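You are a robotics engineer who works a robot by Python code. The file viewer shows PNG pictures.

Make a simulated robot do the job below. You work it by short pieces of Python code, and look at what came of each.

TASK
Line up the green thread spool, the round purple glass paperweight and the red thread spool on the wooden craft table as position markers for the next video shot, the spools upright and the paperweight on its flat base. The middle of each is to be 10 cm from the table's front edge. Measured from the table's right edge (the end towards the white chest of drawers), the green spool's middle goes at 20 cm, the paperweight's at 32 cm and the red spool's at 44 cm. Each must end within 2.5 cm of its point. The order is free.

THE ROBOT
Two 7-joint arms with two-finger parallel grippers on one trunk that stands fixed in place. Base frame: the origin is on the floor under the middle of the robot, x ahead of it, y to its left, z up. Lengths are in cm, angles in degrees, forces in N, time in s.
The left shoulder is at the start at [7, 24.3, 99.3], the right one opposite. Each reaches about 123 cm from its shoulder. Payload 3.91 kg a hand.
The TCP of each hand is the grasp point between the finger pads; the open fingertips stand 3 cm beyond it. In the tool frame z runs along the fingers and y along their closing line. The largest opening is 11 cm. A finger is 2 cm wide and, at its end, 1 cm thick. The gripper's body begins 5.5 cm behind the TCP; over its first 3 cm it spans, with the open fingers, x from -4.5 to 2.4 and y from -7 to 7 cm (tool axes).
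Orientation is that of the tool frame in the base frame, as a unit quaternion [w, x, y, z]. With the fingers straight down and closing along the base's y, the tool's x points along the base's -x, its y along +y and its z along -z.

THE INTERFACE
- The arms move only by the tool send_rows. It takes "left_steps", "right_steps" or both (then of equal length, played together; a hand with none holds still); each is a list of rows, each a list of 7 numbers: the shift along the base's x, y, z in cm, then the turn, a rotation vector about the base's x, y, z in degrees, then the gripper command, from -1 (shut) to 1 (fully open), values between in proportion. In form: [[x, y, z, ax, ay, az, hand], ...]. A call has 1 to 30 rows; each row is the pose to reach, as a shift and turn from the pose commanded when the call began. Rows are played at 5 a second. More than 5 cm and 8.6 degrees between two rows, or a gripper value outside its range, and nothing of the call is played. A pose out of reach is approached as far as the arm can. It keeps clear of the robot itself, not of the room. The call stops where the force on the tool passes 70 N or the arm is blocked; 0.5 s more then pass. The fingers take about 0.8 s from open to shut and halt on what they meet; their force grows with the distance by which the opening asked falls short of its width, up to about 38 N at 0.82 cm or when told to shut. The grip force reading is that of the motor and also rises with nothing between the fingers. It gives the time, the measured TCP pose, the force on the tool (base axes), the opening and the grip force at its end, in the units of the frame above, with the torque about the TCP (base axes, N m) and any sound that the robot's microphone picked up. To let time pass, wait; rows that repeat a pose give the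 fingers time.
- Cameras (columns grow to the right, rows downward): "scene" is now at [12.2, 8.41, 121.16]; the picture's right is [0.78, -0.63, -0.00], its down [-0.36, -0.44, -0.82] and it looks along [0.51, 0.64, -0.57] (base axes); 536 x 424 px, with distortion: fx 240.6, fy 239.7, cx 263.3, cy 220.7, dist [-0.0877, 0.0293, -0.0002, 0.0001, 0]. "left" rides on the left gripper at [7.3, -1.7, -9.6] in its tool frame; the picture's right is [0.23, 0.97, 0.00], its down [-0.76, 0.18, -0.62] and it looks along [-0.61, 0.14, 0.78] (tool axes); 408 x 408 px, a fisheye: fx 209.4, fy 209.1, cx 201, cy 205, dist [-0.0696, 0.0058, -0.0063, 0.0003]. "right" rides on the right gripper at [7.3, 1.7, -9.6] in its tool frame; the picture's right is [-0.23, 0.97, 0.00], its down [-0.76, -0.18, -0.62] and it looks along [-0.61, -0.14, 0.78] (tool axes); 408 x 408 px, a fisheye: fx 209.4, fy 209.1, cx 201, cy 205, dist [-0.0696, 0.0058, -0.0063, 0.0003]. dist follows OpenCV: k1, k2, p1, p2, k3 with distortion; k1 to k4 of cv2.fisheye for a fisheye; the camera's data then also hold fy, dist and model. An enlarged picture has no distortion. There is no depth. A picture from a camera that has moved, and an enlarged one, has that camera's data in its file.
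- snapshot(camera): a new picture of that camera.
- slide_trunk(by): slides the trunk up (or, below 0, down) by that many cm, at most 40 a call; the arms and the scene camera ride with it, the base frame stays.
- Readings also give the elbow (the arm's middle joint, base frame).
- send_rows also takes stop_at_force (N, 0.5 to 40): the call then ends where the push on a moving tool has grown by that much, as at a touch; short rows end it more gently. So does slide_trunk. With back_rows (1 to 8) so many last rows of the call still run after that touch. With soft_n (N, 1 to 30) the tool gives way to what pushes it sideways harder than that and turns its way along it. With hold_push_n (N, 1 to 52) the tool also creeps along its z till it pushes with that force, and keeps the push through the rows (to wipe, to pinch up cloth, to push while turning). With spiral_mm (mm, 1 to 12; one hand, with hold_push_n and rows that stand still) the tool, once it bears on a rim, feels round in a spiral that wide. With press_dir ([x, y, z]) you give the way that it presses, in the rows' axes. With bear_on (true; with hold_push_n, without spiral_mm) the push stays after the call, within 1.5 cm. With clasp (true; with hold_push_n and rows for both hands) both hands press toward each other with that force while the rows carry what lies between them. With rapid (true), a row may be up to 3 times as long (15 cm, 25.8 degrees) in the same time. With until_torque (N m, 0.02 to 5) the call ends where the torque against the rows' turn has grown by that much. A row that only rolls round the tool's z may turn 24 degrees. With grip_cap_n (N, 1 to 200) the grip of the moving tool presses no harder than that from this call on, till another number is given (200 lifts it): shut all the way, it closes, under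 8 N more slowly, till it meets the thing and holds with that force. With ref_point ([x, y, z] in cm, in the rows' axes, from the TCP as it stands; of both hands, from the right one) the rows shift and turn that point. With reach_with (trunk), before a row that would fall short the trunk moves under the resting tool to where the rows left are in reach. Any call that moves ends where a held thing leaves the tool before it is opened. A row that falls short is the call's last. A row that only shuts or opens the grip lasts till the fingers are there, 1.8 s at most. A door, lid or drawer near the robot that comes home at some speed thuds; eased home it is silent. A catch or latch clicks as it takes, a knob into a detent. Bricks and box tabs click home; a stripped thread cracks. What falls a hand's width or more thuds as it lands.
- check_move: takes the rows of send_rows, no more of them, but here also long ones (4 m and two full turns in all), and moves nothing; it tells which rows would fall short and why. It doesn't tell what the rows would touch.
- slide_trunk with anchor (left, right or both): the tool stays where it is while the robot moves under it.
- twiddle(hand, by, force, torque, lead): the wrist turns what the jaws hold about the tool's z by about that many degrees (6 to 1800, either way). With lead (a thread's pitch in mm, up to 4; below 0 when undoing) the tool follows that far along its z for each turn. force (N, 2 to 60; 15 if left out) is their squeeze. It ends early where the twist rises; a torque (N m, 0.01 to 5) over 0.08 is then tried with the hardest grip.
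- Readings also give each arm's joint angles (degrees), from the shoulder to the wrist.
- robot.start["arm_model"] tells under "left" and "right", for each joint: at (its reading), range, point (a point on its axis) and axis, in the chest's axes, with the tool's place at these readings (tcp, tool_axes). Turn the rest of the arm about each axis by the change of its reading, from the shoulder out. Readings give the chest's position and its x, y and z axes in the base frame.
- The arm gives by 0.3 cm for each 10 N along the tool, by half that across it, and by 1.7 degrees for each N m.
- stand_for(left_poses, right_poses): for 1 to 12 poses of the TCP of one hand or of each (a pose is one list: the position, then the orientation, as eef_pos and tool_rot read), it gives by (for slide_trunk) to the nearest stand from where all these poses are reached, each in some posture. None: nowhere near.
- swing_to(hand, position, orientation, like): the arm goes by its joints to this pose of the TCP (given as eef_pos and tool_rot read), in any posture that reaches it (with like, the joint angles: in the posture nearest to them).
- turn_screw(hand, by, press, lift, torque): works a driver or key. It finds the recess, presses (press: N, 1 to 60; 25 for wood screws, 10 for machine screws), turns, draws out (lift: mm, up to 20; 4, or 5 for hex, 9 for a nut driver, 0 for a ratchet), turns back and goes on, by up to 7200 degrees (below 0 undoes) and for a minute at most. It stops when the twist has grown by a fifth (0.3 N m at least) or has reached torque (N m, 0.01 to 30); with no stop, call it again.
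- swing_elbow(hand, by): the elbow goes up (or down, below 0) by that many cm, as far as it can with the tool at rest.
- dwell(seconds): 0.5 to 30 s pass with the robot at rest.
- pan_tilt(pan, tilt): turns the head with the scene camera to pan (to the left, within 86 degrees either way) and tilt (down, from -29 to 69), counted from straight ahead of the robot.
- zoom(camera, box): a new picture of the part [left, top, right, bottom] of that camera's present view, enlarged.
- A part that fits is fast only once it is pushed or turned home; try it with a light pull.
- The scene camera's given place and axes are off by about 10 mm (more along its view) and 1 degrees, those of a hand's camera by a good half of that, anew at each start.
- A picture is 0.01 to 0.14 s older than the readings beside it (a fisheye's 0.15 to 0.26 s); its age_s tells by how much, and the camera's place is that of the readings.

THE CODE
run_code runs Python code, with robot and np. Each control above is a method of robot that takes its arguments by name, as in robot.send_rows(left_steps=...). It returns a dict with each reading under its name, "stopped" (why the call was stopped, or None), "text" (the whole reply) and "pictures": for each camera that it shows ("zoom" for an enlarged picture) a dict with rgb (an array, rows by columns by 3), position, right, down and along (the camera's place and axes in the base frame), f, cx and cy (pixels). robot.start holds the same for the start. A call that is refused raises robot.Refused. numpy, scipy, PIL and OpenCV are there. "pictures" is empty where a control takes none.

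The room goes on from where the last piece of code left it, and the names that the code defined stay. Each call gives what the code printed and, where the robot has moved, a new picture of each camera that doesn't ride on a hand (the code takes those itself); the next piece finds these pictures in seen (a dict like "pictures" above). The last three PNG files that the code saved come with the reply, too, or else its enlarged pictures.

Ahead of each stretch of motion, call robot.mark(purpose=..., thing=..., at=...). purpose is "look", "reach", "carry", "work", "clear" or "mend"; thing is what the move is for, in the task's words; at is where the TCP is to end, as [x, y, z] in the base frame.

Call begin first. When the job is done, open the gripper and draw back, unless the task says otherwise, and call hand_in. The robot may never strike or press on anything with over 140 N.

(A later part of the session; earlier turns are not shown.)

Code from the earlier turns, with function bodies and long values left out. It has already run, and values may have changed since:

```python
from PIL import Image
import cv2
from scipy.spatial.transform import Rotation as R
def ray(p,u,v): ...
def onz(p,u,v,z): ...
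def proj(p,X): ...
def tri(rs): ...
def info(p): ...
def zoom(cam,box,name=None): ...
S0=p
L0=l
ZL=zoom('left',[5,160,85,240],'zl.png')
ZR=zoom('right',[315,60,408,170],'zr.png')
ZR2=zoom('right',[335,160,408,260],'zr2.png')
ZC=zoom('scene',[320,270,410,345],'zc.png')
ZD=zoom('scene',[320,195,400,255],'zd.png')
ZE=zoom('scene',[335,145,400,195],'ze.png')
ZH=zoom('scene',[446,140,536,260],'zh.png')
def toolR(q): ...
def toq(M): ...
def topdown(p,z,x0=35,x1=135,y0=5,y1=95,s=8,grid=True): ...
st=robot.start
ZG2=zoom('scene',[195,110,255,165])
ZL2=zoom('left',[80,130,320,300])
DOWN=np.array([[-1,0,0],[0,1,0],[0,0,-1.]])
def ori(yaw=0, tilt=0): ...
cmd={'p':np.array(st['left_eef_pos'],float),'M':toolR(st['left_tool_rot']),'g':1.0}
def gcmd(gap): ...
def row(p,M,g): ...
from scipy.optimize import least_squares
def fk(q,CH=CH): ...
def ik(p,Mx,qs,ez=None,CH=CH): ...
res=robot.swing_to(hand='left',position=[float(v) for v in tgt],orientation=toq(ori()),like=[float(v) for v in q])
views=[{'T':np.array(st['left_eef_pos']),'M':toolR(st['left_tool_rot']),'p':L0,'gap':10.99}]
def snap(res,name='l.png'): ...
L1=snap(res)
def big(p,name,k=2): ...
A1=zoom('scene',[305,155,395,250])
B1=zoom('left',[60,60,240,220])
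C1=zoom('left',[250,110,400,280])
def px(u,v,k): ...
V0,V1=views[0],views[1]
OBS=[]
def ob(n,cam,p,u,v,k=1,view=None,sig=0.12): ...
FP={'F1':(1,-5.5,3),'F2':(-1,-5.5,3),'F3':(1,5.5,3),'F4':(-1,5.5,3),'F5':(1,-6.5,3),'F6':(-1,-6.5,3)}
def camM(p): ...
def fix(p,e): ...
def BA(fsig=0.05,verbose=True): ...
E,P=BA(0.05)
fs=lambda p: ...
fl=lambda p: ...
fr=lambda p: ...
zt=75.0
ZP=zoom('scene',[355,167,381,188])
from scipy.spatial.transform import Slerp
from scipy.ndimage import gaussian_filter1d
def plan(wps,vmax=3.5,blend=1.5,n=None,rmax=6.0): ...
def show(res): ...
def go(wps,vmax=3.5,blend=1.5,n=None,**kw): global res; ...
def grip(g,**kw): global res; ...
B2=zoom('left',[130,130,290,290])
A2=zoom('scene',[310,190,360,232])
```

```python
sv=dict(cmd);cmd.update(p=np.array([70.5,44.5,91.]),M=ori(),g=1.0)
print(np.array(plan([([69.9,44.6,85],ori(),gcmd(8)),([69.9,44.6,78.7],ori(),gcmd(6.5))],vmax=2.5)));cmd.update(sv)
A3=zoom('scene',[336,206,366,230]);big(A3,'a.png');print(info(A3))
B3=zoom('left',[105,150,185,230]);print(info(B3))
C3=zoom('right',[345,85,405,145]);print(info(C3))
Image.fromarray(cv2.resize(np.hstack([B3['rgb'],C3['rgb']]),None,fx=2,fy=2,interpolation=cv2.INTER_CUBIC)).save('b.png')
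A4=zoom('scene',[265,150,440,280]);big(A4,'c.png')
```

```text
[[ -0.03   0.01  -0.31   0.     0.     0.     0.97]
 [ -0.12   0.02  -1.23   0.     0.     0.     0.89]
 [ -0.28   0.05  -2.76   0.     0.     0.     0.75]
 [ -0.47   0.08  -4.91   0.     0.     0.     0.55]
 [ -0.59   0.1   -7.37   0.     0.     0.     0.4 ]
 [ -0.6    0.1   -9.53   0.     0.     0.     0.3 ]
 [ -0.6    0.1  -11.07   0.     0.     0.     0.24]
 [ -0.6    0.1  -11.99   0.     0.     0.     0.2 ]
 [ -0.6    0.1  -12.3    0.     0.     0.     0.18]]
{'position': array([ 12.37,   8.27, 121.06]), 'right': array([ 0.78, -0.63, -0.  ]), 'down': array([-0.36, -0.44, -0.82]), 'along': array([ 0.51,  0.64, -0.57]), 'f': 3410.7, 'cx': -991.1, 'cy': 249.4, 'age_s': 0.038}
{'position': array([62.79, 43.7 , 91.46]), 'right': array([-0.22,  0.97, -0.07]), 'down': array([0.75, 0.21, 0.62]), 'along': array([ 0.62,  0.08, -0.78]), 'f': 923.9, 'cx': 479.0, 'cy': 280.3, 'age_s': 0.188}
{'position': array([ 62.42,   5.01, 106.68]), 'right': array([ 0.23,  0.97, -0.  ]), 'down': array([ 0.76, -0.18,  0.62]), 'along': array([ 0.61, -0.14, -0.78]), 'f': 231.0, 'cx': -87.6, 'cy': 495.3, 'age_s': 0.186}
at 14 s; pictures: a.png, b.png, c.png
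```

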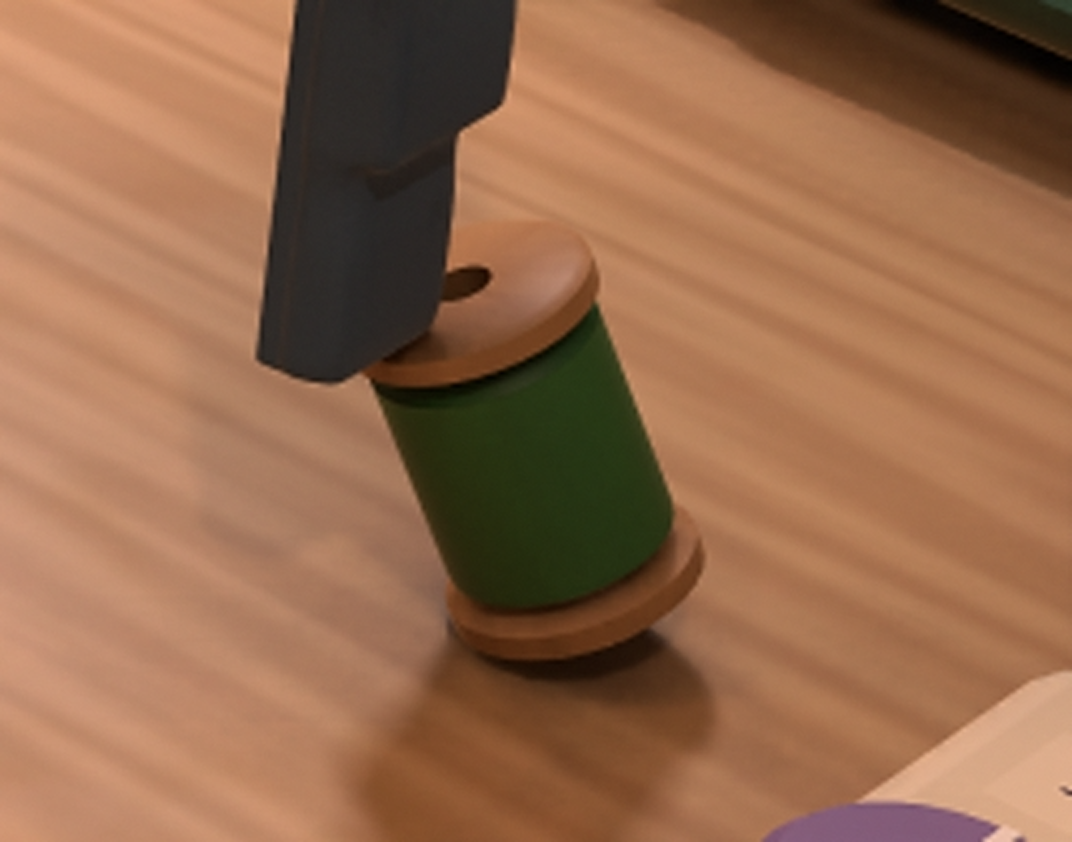

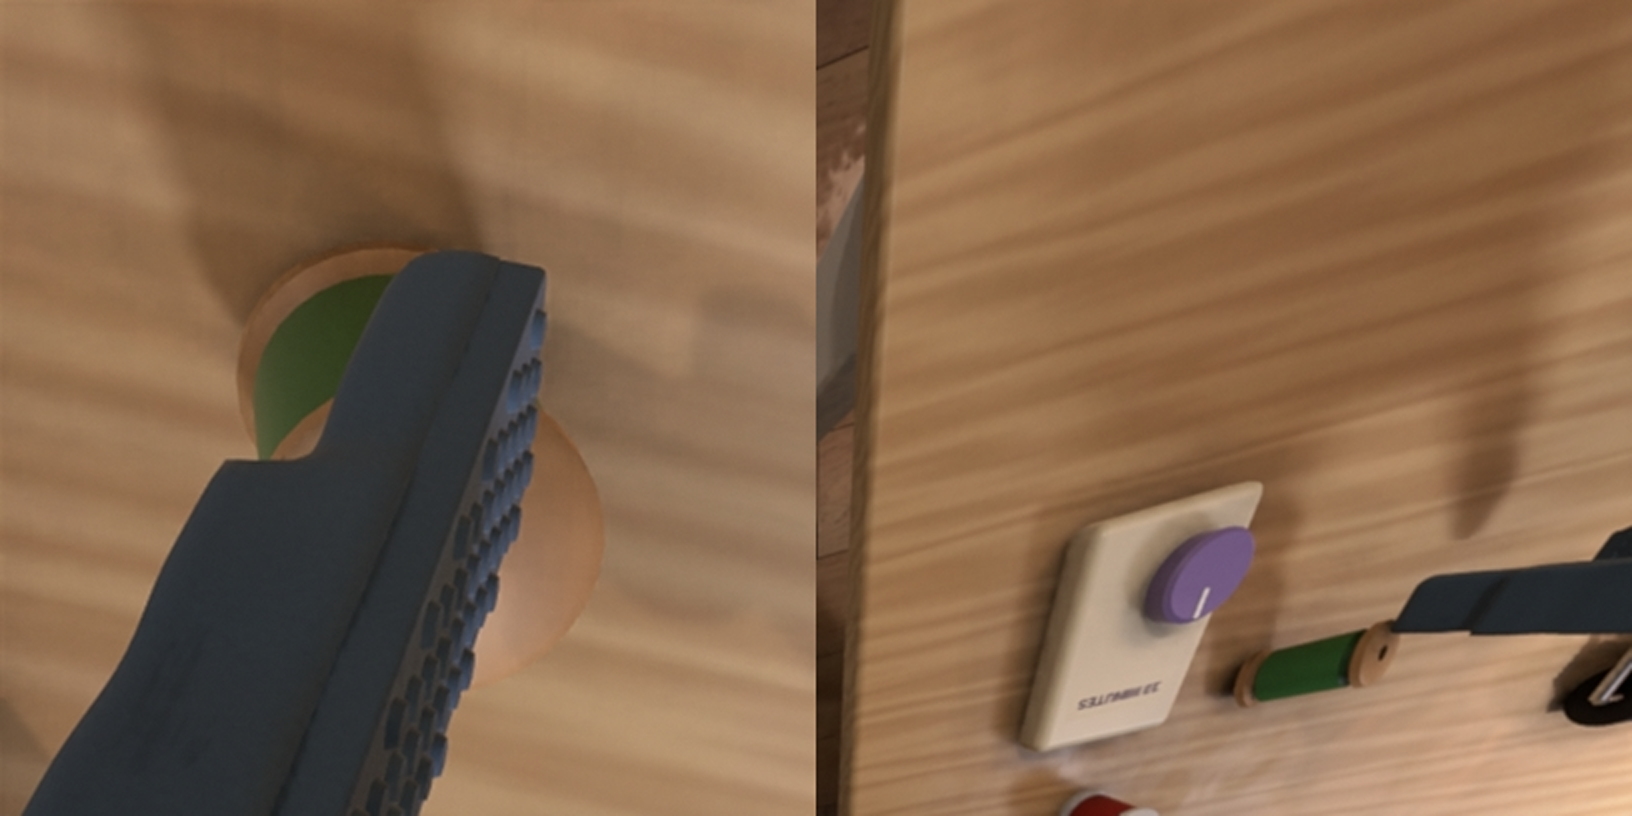

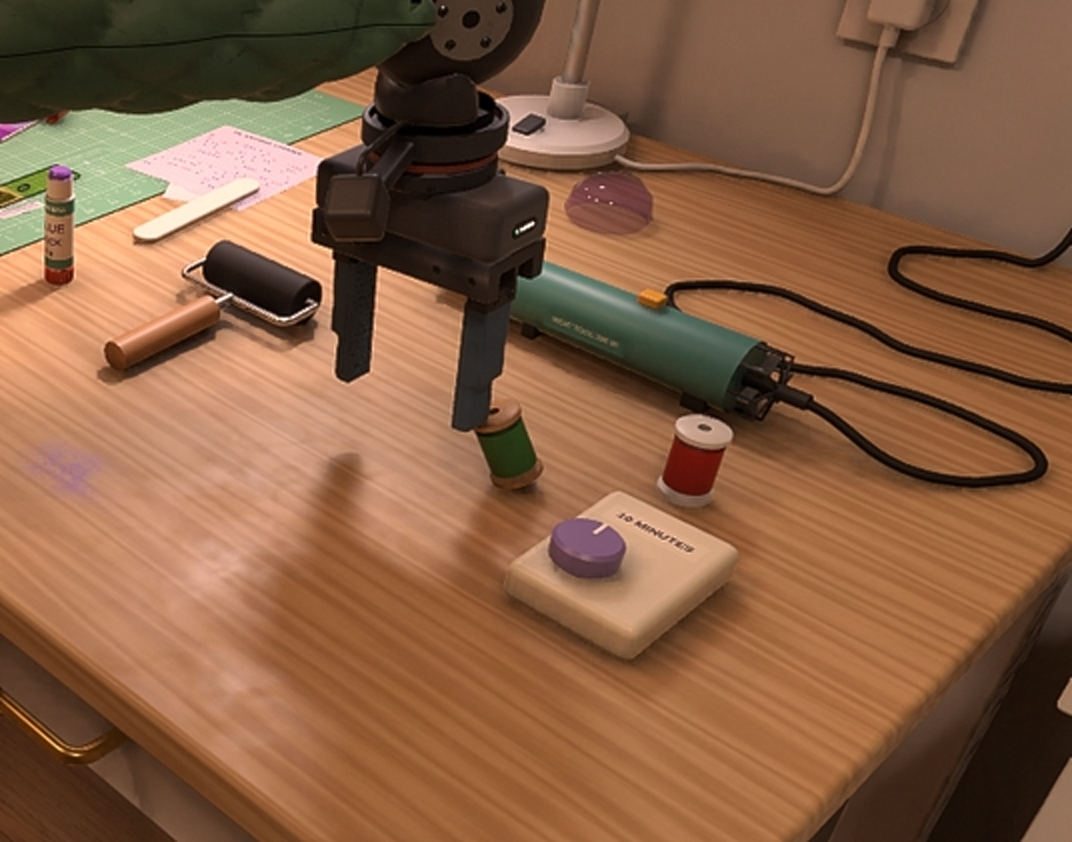

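```python
top=tri([ray(fs(A3),*px(463,283,2)),ray(fr(C3),*px(1383-816,653,2)),ray(fl(B3),*px(437,540,2))]);print(top)
bot=tri([ray(fs(A3),*px(576,582,2)),ray(fr(C3),*px(1255-816,677,2)),ray(fl(B3),*px(375,380,2))]);print(bot)
a=top[0]-bot[0];print(np.linalg.norm(a),a/np.linalg.norm(a),np.degrees(np.arccos(a[2]/np.linalg.norm(a))))
# present tool pose from the camera's given pose
Ct=V1['M'].T@camM(L1);ct=V1['M'].T@(L1['position']-V1['T'])
Mn=camM(B3)@np.linalg.inv(Ct);Tn=B3['position']-Mn@ct
print(Tn,R.from_matrix(Mn@DOWN.T).as_rotvec(degrees=True),cmd['p'],R.from_matrix(cmd['M']@DOWN.T).as_rotvec(degrees=True))
for x in (1,-1):
    for y in (-3.22,-4.22): print(x,y,Tn+Mn@[x,y,3])
def drawcyl(p,c0,c1,r,k=2):
    im=cv2.resize(p['rgb'],None,fx=k,fy=k,interpolation=cv2.INTER_CUBIC);a=(c1-c0)/np.linalg.norm(c1-c0);u=np.cross(a,[1,0,0]);u/=np.linalg.norm(u);v=np.cross(a,u)
    for c in (c0,c1):
        pts=proj(p,[c+r*(np.cos(t)*u+np.sin(t)*v) for t in np.linspace(0,2*np.pi,40)])
        cv2.polylines(im,[((pts+.5)*k-.5).round().astype(np.int32)],True,(0,255,255),1)
    return im
an=a/np.linalg.norm(a)
Image.fromarray(drawcyl(fs(A3),bot[0],top[0]-0.3*an,1.39)).save('a.png')
Image.fromarray(np.hstack([drawcyl(fl(B3),bot[0],top[0]-0.3*an,1.39),drawcyl(fr(C3),bot[0],top[0]-0.3*an,1.39)])).save('b.png')
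print(robot.snapshot(camera='left')['text'])
```

```text
(array([71.9 , 40.27, 79.36]), [0.05, 0.02, 0.04])
(array([72.89, 38.63, 75.78]), [0.04, 0.1, 0.12])
4.058409685401709 [-0.24  0.4   0.88] 28.13363983289555
[70.13 44.68 81.99] [-4.17 -1.11 -0.53] [70.24 44.6  81.95] [-5.04 -1.38 -0.69]
1 -3.22 [69.16 41.26 79.21]
1 -4.22 [69.15 40.26 79.28]
-1 -3.22 [71.16 41.25 79.25]
-1 -4.22 [71.15 40.25 79.32]
taken
at 14 s; pictures: a.png, b.png
```

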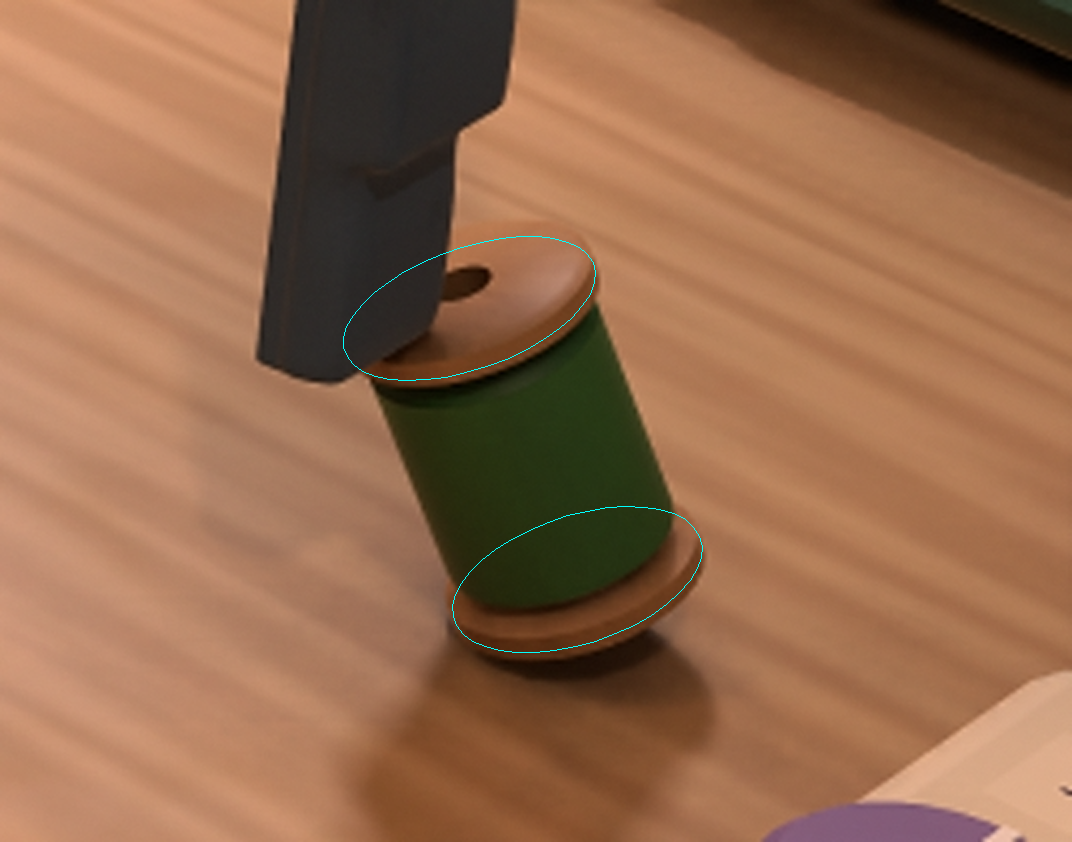

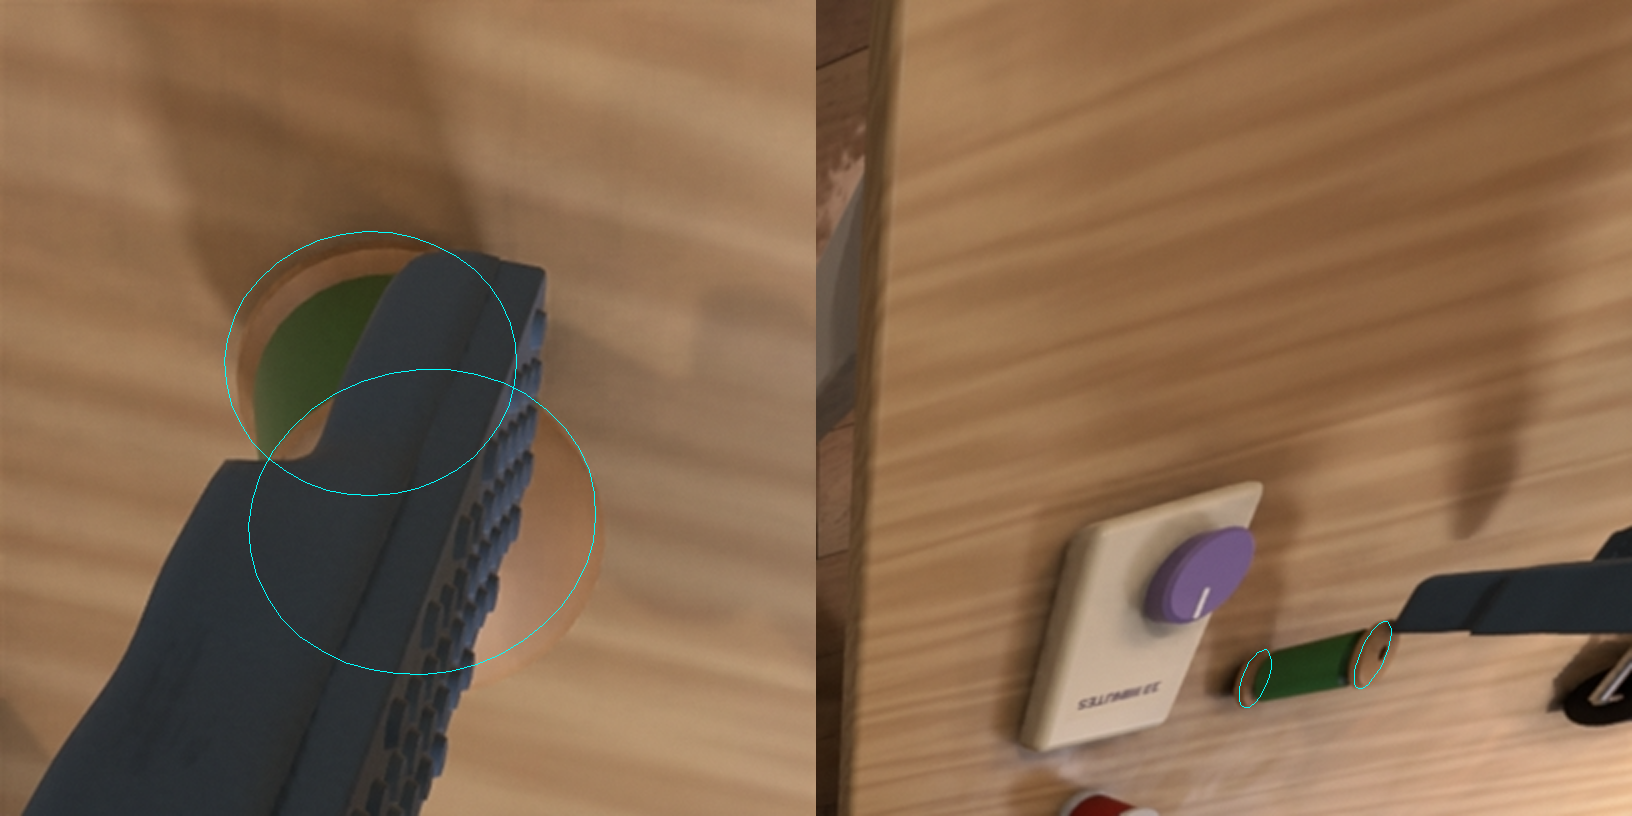

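```python
end=np.array([72.9,38.5,85.5]);Me=ori(35)
robot.mark(purpose='mend',thing='green thread spool',at=[float(v) for v in end])
g0=gcmd(6.5)
rows=[[a,b,c,0,0,0,g0] for a,b,c in [(0.08,-0.13,0.06),(0.18,-0.3,0.13),(0.3,-0.5,0.2),(0.41,-0.69,0.26),(0.51,-0.86,0.33),(0.61,-1.03,0.45),(0.7,-1.2,0.7),(0.78,-1.32,1.2)]]
rv=R.from_matrix(Me@cmd['M'].T).as_rotvec(degrees=True);d=end-cmd['p'];s0=np.array(rows[-1][:3])
for fxy,fz,fr_ in [(0.02,0.35,0.03),(0.1,0.68,0.12),(0.25,0.9,0.27),(0.45,1,0.45),(0.65,1,0.63),(0.82,1,0.8),(0.94,1,0.93),(1,1,1)]:
    pp=s0+(d-s0)*[fxy,fxy,fz];rows.append([float(v) for v in list(pp)+list(rv*fr_)+[g0]])
res=robot.send_rows(left_steps=rows,stop_at_force=15);show(res)
if res['stopped']: cmd['p']=np.array(res['left_eef_pos'],float);cmd['M']=toolR(res['left_tool_rot'])
else: cmd['p']=end;cmd['M']=Me
L3=snap(res,'l.png')
A5=zoom('scene',[325,190,395,250]);big(A5,'a.png')
B5=zoom('left',[130,100,290,260]);big(B5,'b.png',2)
```

```text
{'stopped': None, 'time_s': 19.2, 'left_eef_pos': [72.93, 38.61, 85.37], 'left_tool_rot': [-0.006, -0.304, 0.953, 0.013], 'left_wrist_force': [-0.7, 0.3, 0.5], 'left_moment': [-0.02, 0.02, -0.03], 'left_finger_gap': 6.47, 'left_gripper_force': 0.0, 'left_joint angles': [90.8, 63.0, -84.7, 108.4, 91.8, -97.0, 80.9], 'left_elbow': [34.97, 70.74, 100.43]} [("left joints allow a turn about the tool's z of", [250.0, -90.0]), ('stops so far', '1, the hardest at 73 N')]
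at 19 s; pictures: scene, l.png, a.png, b.png
```

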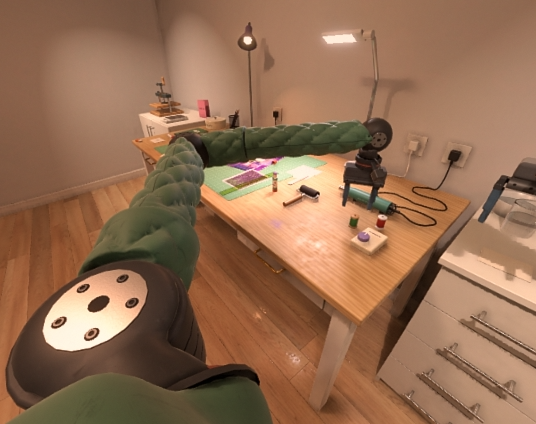

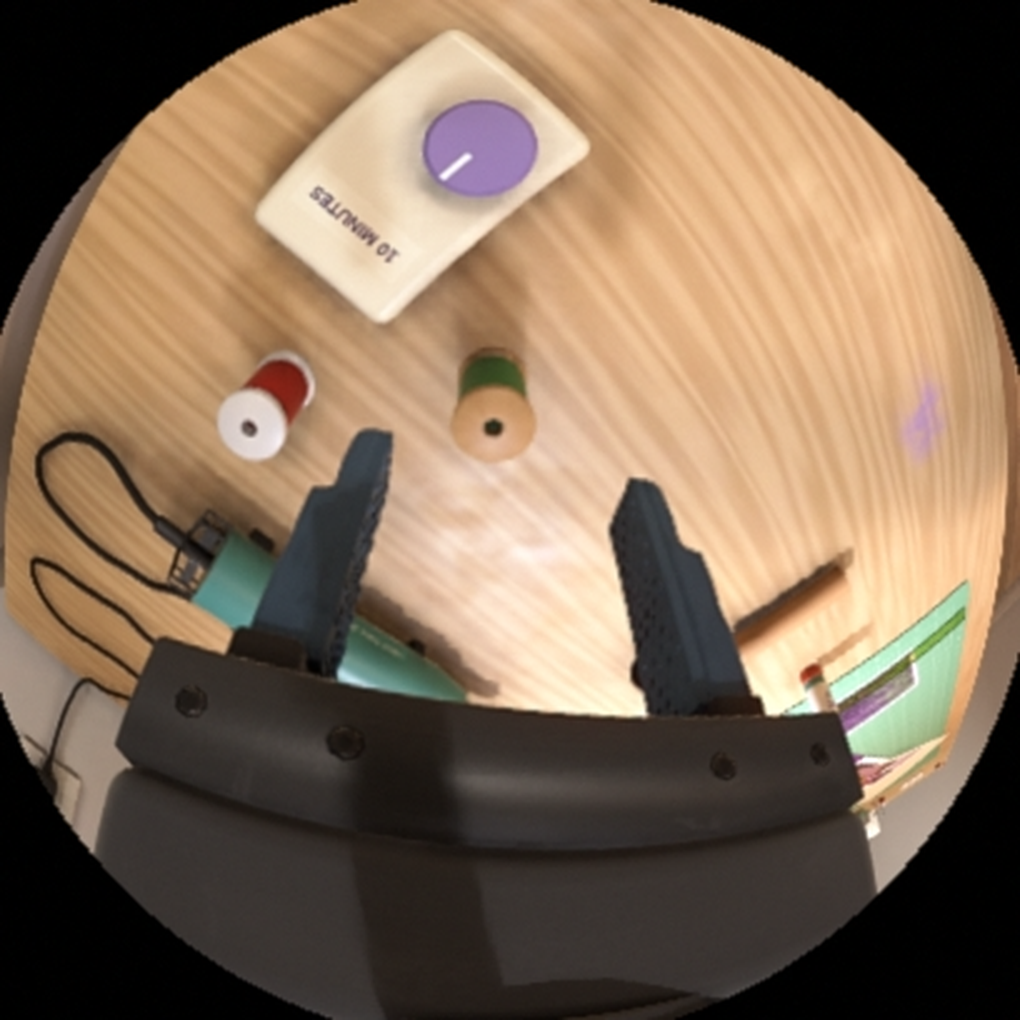

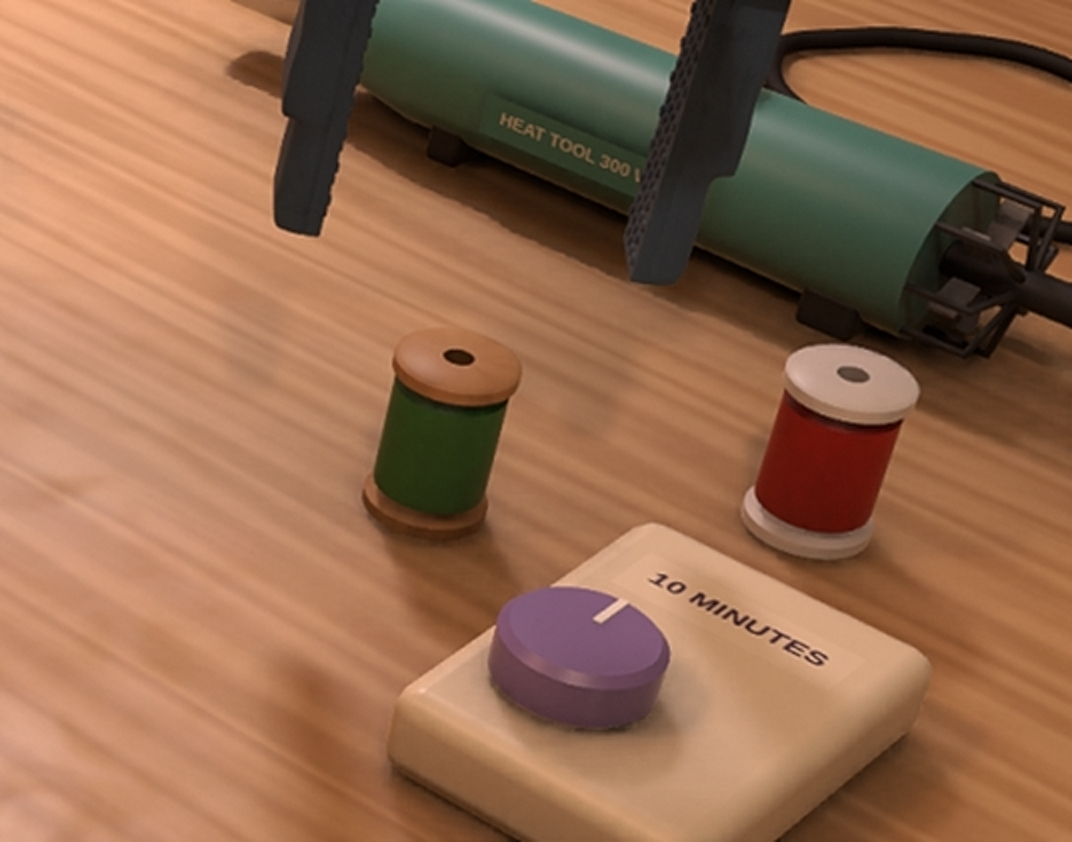

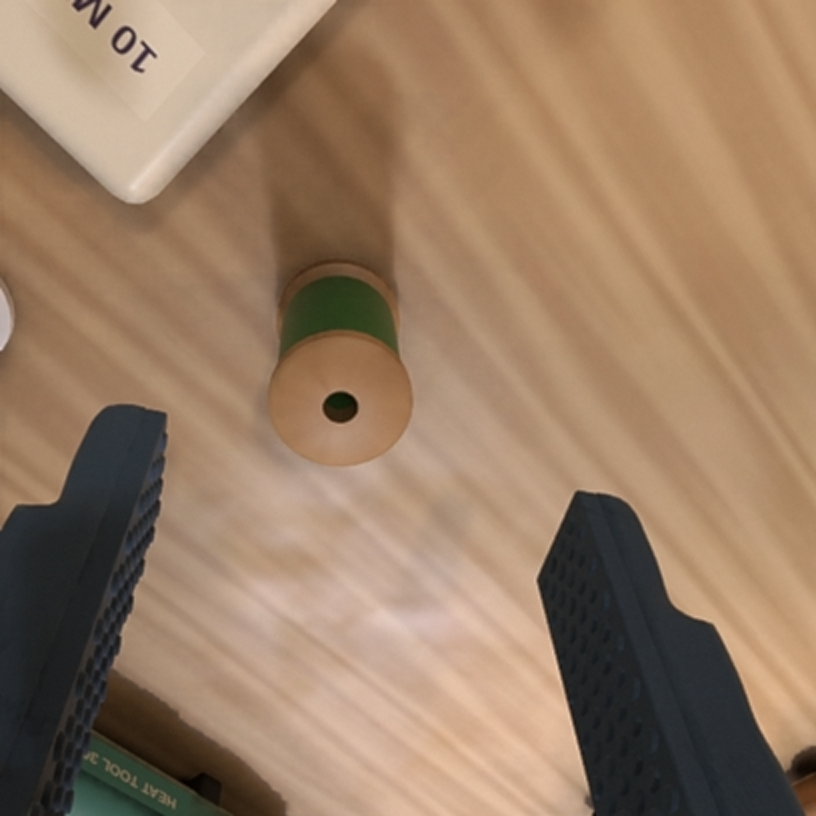

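```python
def sync(): cmd['p']=np.array(res['left_eef_pos'],float);cmd['M']=toolR(res['left_tool_rot'])
sync()
ob('green2','s',A5,458,357,2,sig=.06);ob('green2','l',B5,340,407,2)
ob('red','s',A5,853,374,2,sig=.06);ob('red','l',L3,249,428,2.5,sig=.18)
ob('knob','s',A5,610,611,2,sig=.06);ob('knob','l',L3,456,167,2.5,sig=.18)
ob('t1','l',B5,144,58,2)
E,P=BA()
gp=P['green2'].copy();print(gp,'timer corner',onz(fl(B5),*px(135,204,2),76.8))
assert np.linalg.norm(gp[:2]-[72.9,38.5])<0.8
t=[float(gp[0]),float(gp[1]),78.7]
robot.mark(purpose='reach',thing='green thread spool',at=t)
go([([t[0],t[1],83],ori(35),gcmd(6.5)),(t,ori(35),gcmd(6.5))],vmax=2,blend=0.7,stop_at_force=4)
L4=snap(res,None)
B6=zoom('left',[130,130,290,290]);big(B6,'b.png',2)
A6=zoom('scene',[325,190,395,250]);big(A6,'a.png')
```

```text
cost 12.611205184455258 {'s': array([-0.89,  0.65, -0.94, -0.27,  0.24,  0.89]), 'l': array([ 0.04, -1.03, -0.13,  0.75, -0.64,  0.76]), 'r': array([ 0.32,  0.16,  0.07, -0.39,  0.66,  0.16])} finger [-0.01  0.   -0.  ]
{'T_s1': array([ 2.24, -4.5 , -6.27]), 'T_s2': array([ 2.24, -2.45, -6.29]), 'T_s3': array([ 2.19,  2.66, -6.3 ]), 'T_s4': array([ 2.11,  4.76, -6.29]), 'glue': array([70.  , 73.46, 83.14]), 'green': array([69.84, 44.7 , 79.29]), 'green2': array([73.06, 38.44, 79.27]), 'grid': array([53.61, 82.04, 75.32]), 'hole': array([77.94, 86.43, 75.47]), 'knob': array([67.92, 31.31, 78.68]), 'ph1': array([59.45, 83.48, 75.42]), 'ph2': array([76.38, 97.28, 76.16]), 'red': array([79.11, 32.17, 79.3 ]), 'sw': array([88.84, 40.91, 80.22]), 't1': array([71.66, 32.05, 77.19]), 'tS': array([71.63, 28.43, 77.25])}
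[]
[73.06 38.44 79.27] timer corner [73.82 33.53 76.8 ]
{'stopped': None, 'time_s': 22.5, 'left_eef_pos': [72.83, 38.33, 78.71], 'left_tool_rot': [0.0, -0.301, 0.954, 0.002], 'left_wrist_force': [-0.3, -0.6, 0.4], 'left_moment': [0.02, 0.0, -0.03], 'left_finger_gap': 6.47, 'left_gripper_force': 0.1, 'left_joint angles': [85.6, 63.5, -85.5, 109.2, 87.7, -91.0, 80.6], 'left_elbow': [34.36, 70.94, 97.67]} [("left joints allow a turn about the tool's z of", [250.0, -90.0]), ('stops so far', '1, the hardest at 73 N')]
at 23 s; pictures: scene, b.png, a.png
```

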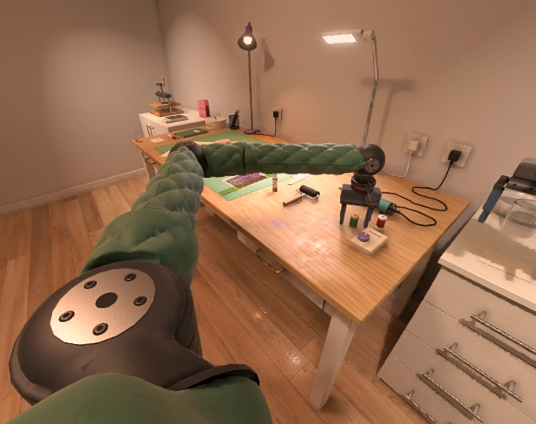

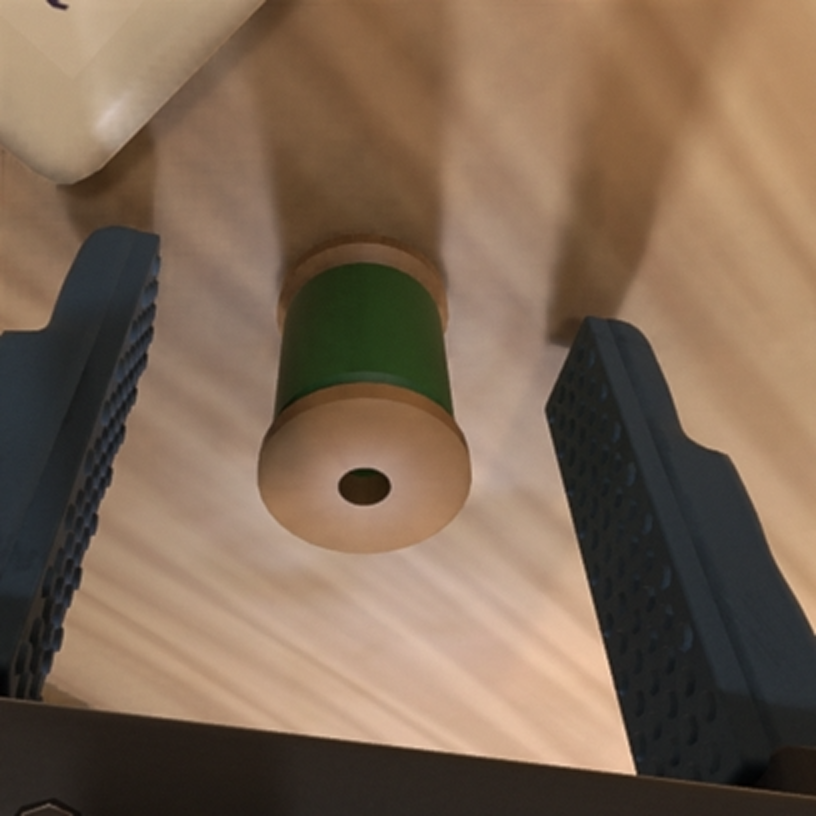

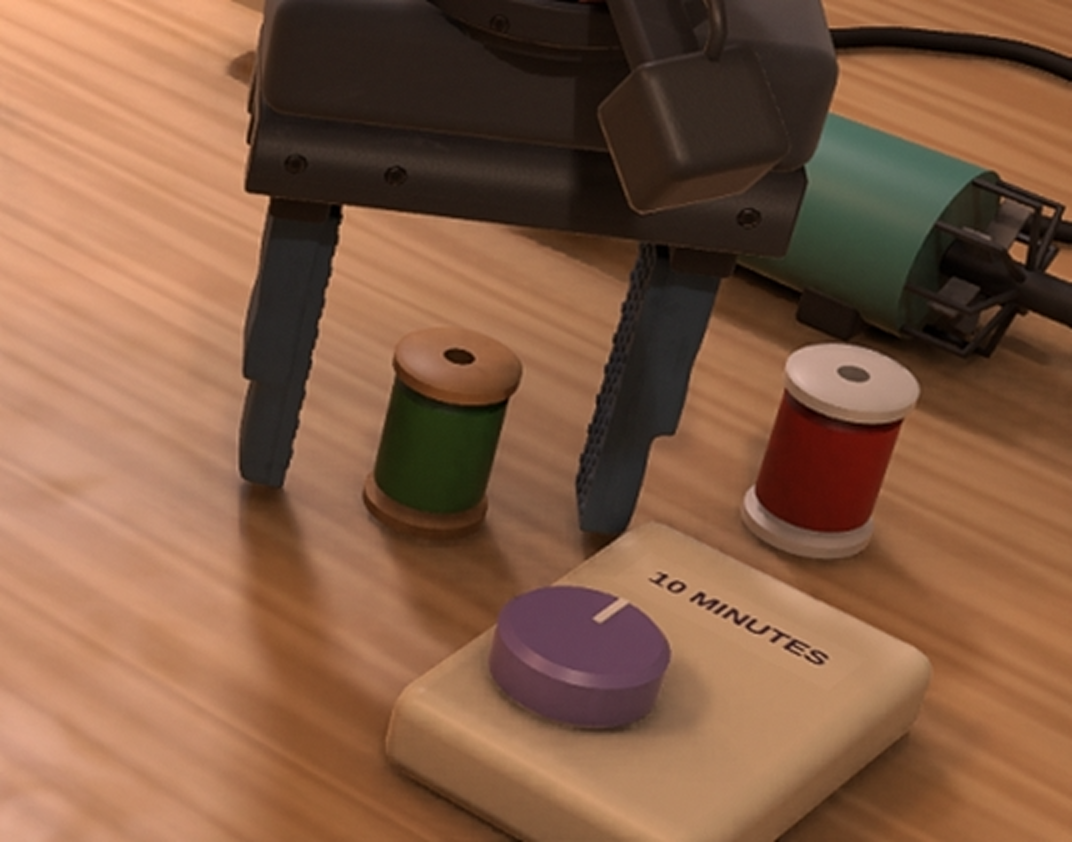

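```python
sync()
grip(-1,grip_cap_n=12)
assert 2.2<res['left_finger_gap']<3.1
sync();pg=cmd['p'].copy()
robot.mark(purpose='carry',thing='green thread spool',at=[54.8,36.8,78.7])
go([(pg+[0,0,5],ori(35),-1),([54.8,36.8,83.5],ori(10),-1),([54.8,36.8,79.5],ori(10),-1)],vmax=3,blend=1.3)
L5=snap(res,'l.png')
A7=zoom('scene',[280,210,390,335]);big(A7,'a.png')
B7=zoom('left',[130,130,290,290]);big(B7,'b.png',2)
```

```text
{'stopped': None, 'time_s': 25.7, 'left_eef_pos': [72.85, 38.46, 78.77], 'left_tool_rot': [-0.001, -0.301, 0.954, 0.001], 'left_wrist_force': [-0.6, -0.5, -0.5], 'left_moment': [0.03, -0.03, 0.01], 'left_finger_gap': 2.7, 'left_gripper_force': 10.3, 'left_joint angles': [85.5, 63.6, -85.3, 109.1, 87.8, -91.2, 80.5], 'left_elbow': [34.36, 71.24, 97.61]} [('left_mean force', [-0.03, 0.08, 0.01]), ('right_mean force', [-0.01, 0.02, 0.04]), ("left joints allow a turn about the tool's z of", [250.0, -90.0]), ('stops so far', '1, the hardest at 73 N')]
{'stopped': None, 'time_s': 28.9, 'left_eef_pos': [54.85, 36.7, 79.42], 'left_tool_rot': [0.004, -0.086, 0.996, 0.0], 'left_wrist_force': [-0.3, 0.7, -1.1], 'left_moment': [-0.02, 0.01, -0.02], 'left_finger_gap': 2.7, 'left_gripper_force': 10.1, 'left_joint angles': [86.4, 76.4, -86.3, 133.0, 88.6, -90.4, 66.6], 'left_elbow': [23.21, 75.93, 98.62]} [("left joints allow a turn about the tool's z of", [230.0, -100.0]), ('stops so far', '1, the hardest at 73 N')]
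at 29 s; pictures: scene, l.png, a.png, b.png
```

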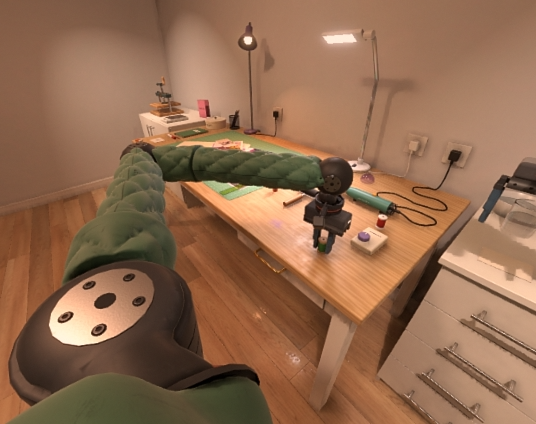

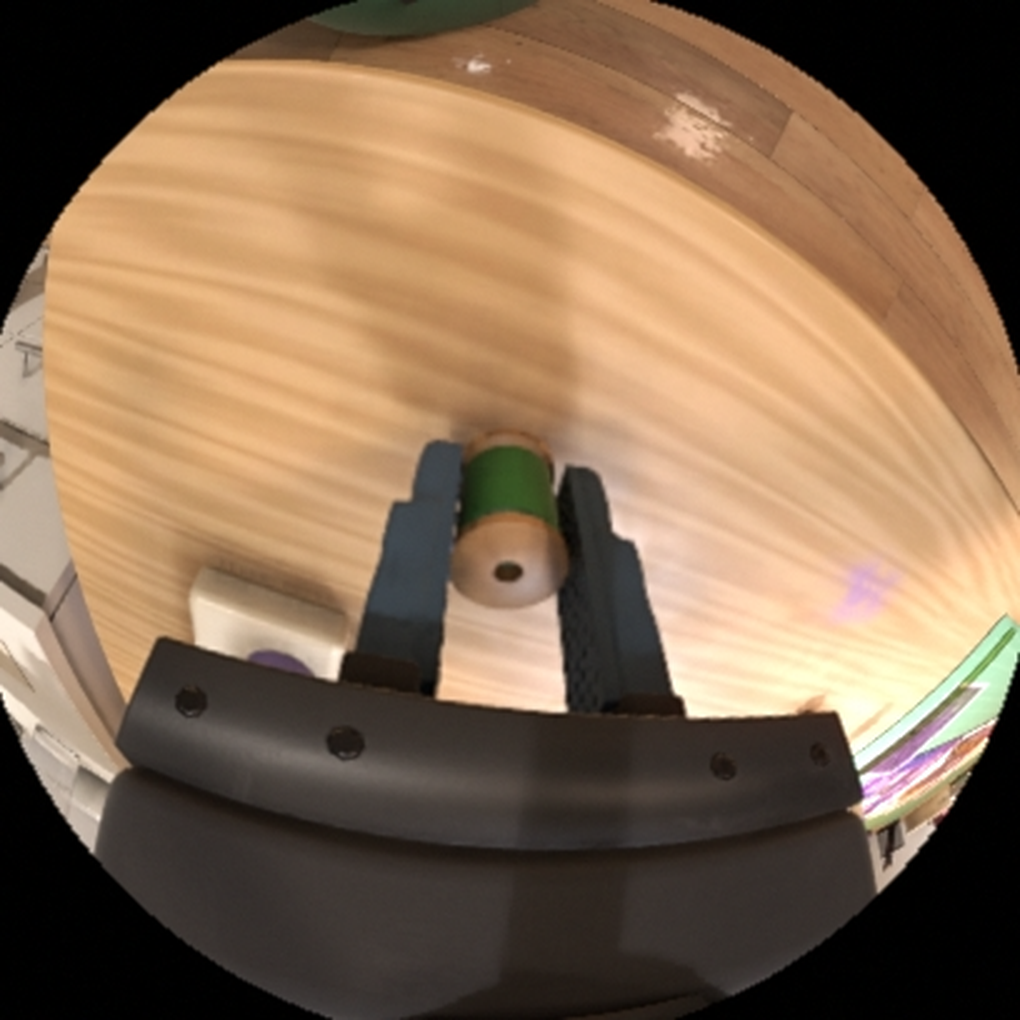

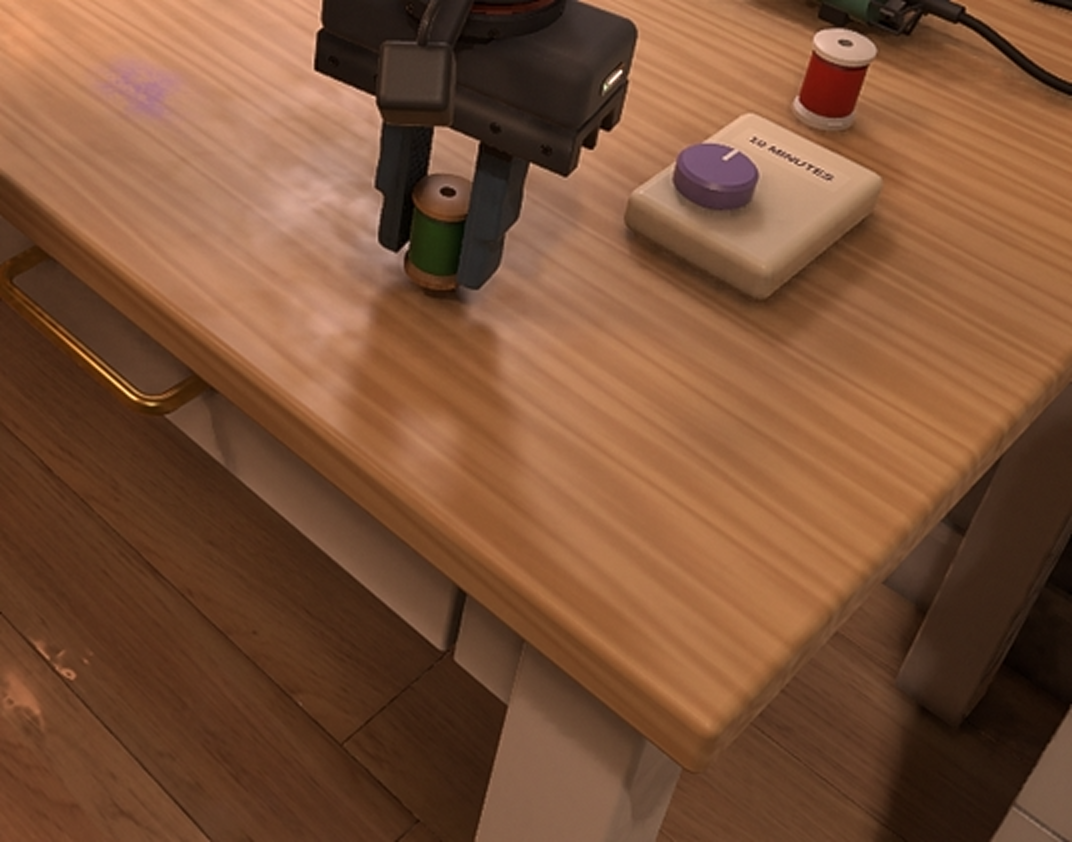

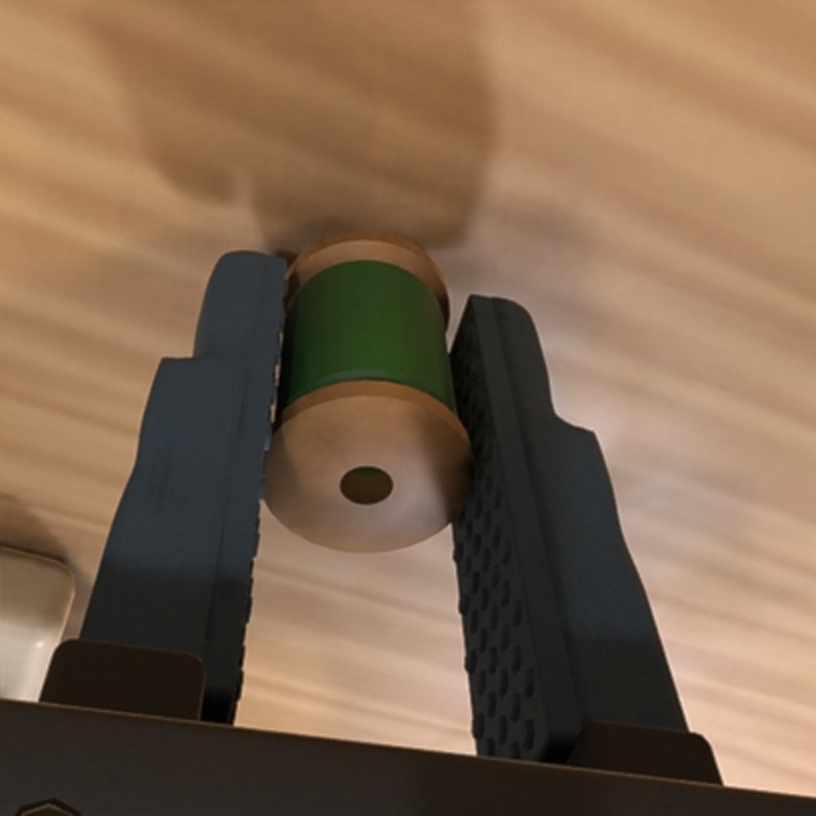

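```python
fe=np.array([onz(fl(L5),*px(u,v,2.5),74.5) for u,v in [(240,59),(400,69),(600,133),(800,256),(950,410)]]);print(fe)
re=np.array([onz(fl(L5),*px(u,v,2.5),74.8) for u,v in [(48,260),(44,380),(62,520),(110,690)]]);print(re)
gt=tri([ray(fs(A7),*px(447,191,2)),ray(fl(B7),*px(366,485,2))]);print(gt)
assert abs(fe[:,0].mean()+10-gt[0][0])<0.7 and abs(re[:,1].mean()+20-gt[0][1])<0.7
go([([54.8,36.8,78.55],ori(10),-1)],n=7,stop_at_force=2.5)
A8=zoom('scene',[300,225,350,265]);big(A8,'a.png')
```

```text
[[45.09 24.33 74.5 ]
 [45.03 29.55 74.5 ]
 [45.08 35.13 74.5 ]
 [45.14 42.04 74.5 ]
 [45.3  52.87 74.5 ]]
[[52.65 17.32 74.8 ]
 [58.02 17.31 74.8 ]
 [66.09 17.15 74.8 ]
 [85.2  15.65 74.8 ]]
(array([54.52, 36.48, 80.57]), [0.07, 0.07])
time_s: 30.6
left_eef_pos: [54.9, 36.61, 78.7]
left_tool_rot: [0.004, -0.086, 0.996, -0.001]
left_wrist_force: [0.6, 0.2, -0.9]
left_moment: [-0.01, -0.01, 0.02]
left_finger_gap: 2.7
left_gripper_force: 10.7
left_joint angles: [85.7, 76.4, -86.5, 132.9, 88.0, -89.8, 66.4]
left_elbow: [23.01, 75.93, 98.61]
right_eef_pos: [69.77, 3.14, 96.96]
right_tool_rot: [-0.001, 0.0, 1.0, -0.002]
right_wrist_force: [0.1, -0.1, 0.5]
right_moment: [-0.04, -0.03, 0.0]
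right_finger_gap: 11.0
right_gripper_force: 0.1
right_joint angles: [83.5, 21.6, -62.9, 104.5, 89.7, -115.3, 81.2]
right_elbow: [58.28, -40.92, 95.06]
left joints allow a turn about the tool's z of: [230.0, -100.0]
trunk travel left (down, up): [-43.9, 50.1]
chest position: [0.74, 0.24, 99.27]
chest axes: [[1.0, 0.0, -0.0087], [0.0, 1.0, -0.0031], [0.0087, 0.0031, 1.0]]
head pan, tilt: [51.3, 34.0]
stops so far: 1, the hardest at 73 N
stopped in row 6 (left hand): the force on the tool changed by as much as was asked; the commanded pose now lies on the row's line, as far along as the tool got
{'stopped': "stopped in row 6 (left hand): the force on the tool changed by as much as was asked; the commanded pose now lies on the row's line, as far along as the tool got", 'time_s': 30.6, 'left_eef_pos': [54.9, 36.61, 78.7], 'left_tool_rot': [0.004, -0.086, 0.996, -0.001], 'left_wrist_force': [0.6, 0.2, -0.9], 'left_moment': [-0.01, -0.01, 0.02], 'left_finger_gap': 2.7, 'left_gripper_force': 10.7, 'left_joint angles': [85.7, 76.4, -86.5, 132.9, 88.0, -89.8, 66.4], 'left_elbow': [23.01, 75.93, 98.61]} [("left joints allow a turn about the tool's z of", [230.0, -100.0]), ('stops so far', '1, the hardest at 73 N'), ('stopped in row 6 (left hand)', "the force on the tool changed by as much as was asked; the commanded pose now lies on the row's line, as far along as the tool got")]
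at 31 s; pictures: scene, a.png
```

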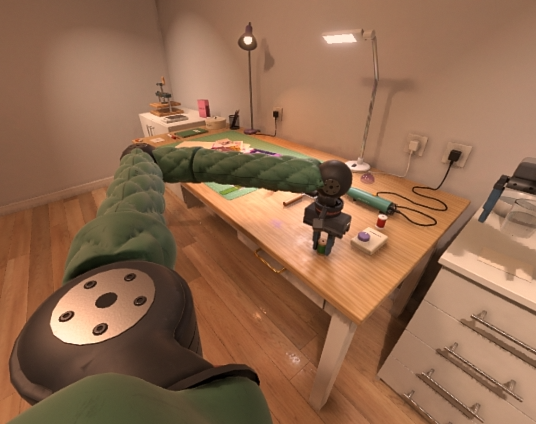

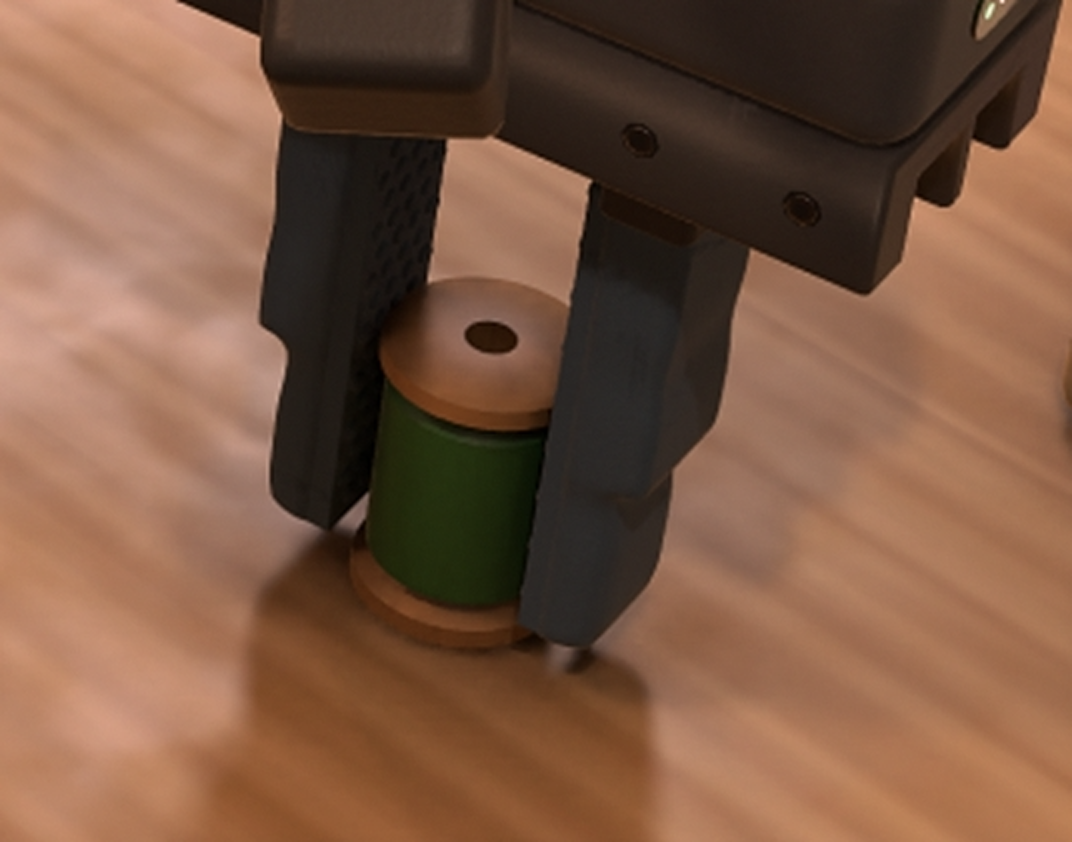

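```python
robot.mark(purpose='clear',thing='green thread spool',at=[54.9,36.7,85.5])
grip(gcmd(7))
sync();p0=cmd['p'].copy()
robot.mark(purpose='reach',thing='red thread spool',at=[79.1,32.15,78.7])
go([([p0[0],p0[1],86.5],ori(10),gcmd(7)),([79.1,32.15,86.5],ori(10),gcmd(7.5)),([79.1,32.15,83.5],ori(10),gcmd(7.5))],vmax=3.2,blend=1.3)
L6=snap(res,'l.png')
A9=zoom('scene',[305,190,405,265]);big(A9,'a.png')
B9=zoom('left',[130,100,290,260]);big(B9,'b.png',2)
```

```text
{'stopped': None, 'time_s': 31.4, 'left_eef_pos': [54.94, 36.62, 78.71], 'left_tool_rot': [0.002, -0.088, 0.996, -0.002], 'left_wrist_force': [-0.6, -0.2, -0.5], 'left_moment': [0.03, -0.03, -0.03], 'left_finger_gap': 6.97, 'left_gripper_force': 0.0, 'left_joint angles': [85.7, 76.4, -86.5, 132.8, 88.1, -89.8, 66.3], 'left_elbow': [23.3, 75.93, 98.26]} [('left_mean force', [-0.04, -0.15, 0.34]), ('right_mean force', [0.03, 0.06, 0.0]), ("left joints allow a turn about the tool's z of", [230.0, -100.0]), ('stops so far', '1, the hardest at 73 N')]
{'stopped': None, 'time_s': 34.9, 'left_eef_pos': [79.15, 32.2, 83.48], 'left_tool_rot': [0.0, -0.087, 0.996, -0.001], 'left_wrist_force': [0.7, -0.7, 0.8], 'left_moment': [0.01, -0.06, 0.0], 'left_finger_gap': 7.61, 'left_gripper_force': 0.0, 'left_joint angles': [89.6, 54.4, -84.8, 101.7, 90.2, -94.5, 57.2], 'left_elbow': [41.48, 65.9, 99.17]} [("left joints allow a turn about the tool's z of", [220.0, -110.0]), ('stops so far', '1, the hardest at 73 N')]
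at 35 s; pictures: scene, l.png, a.png, b.png
```

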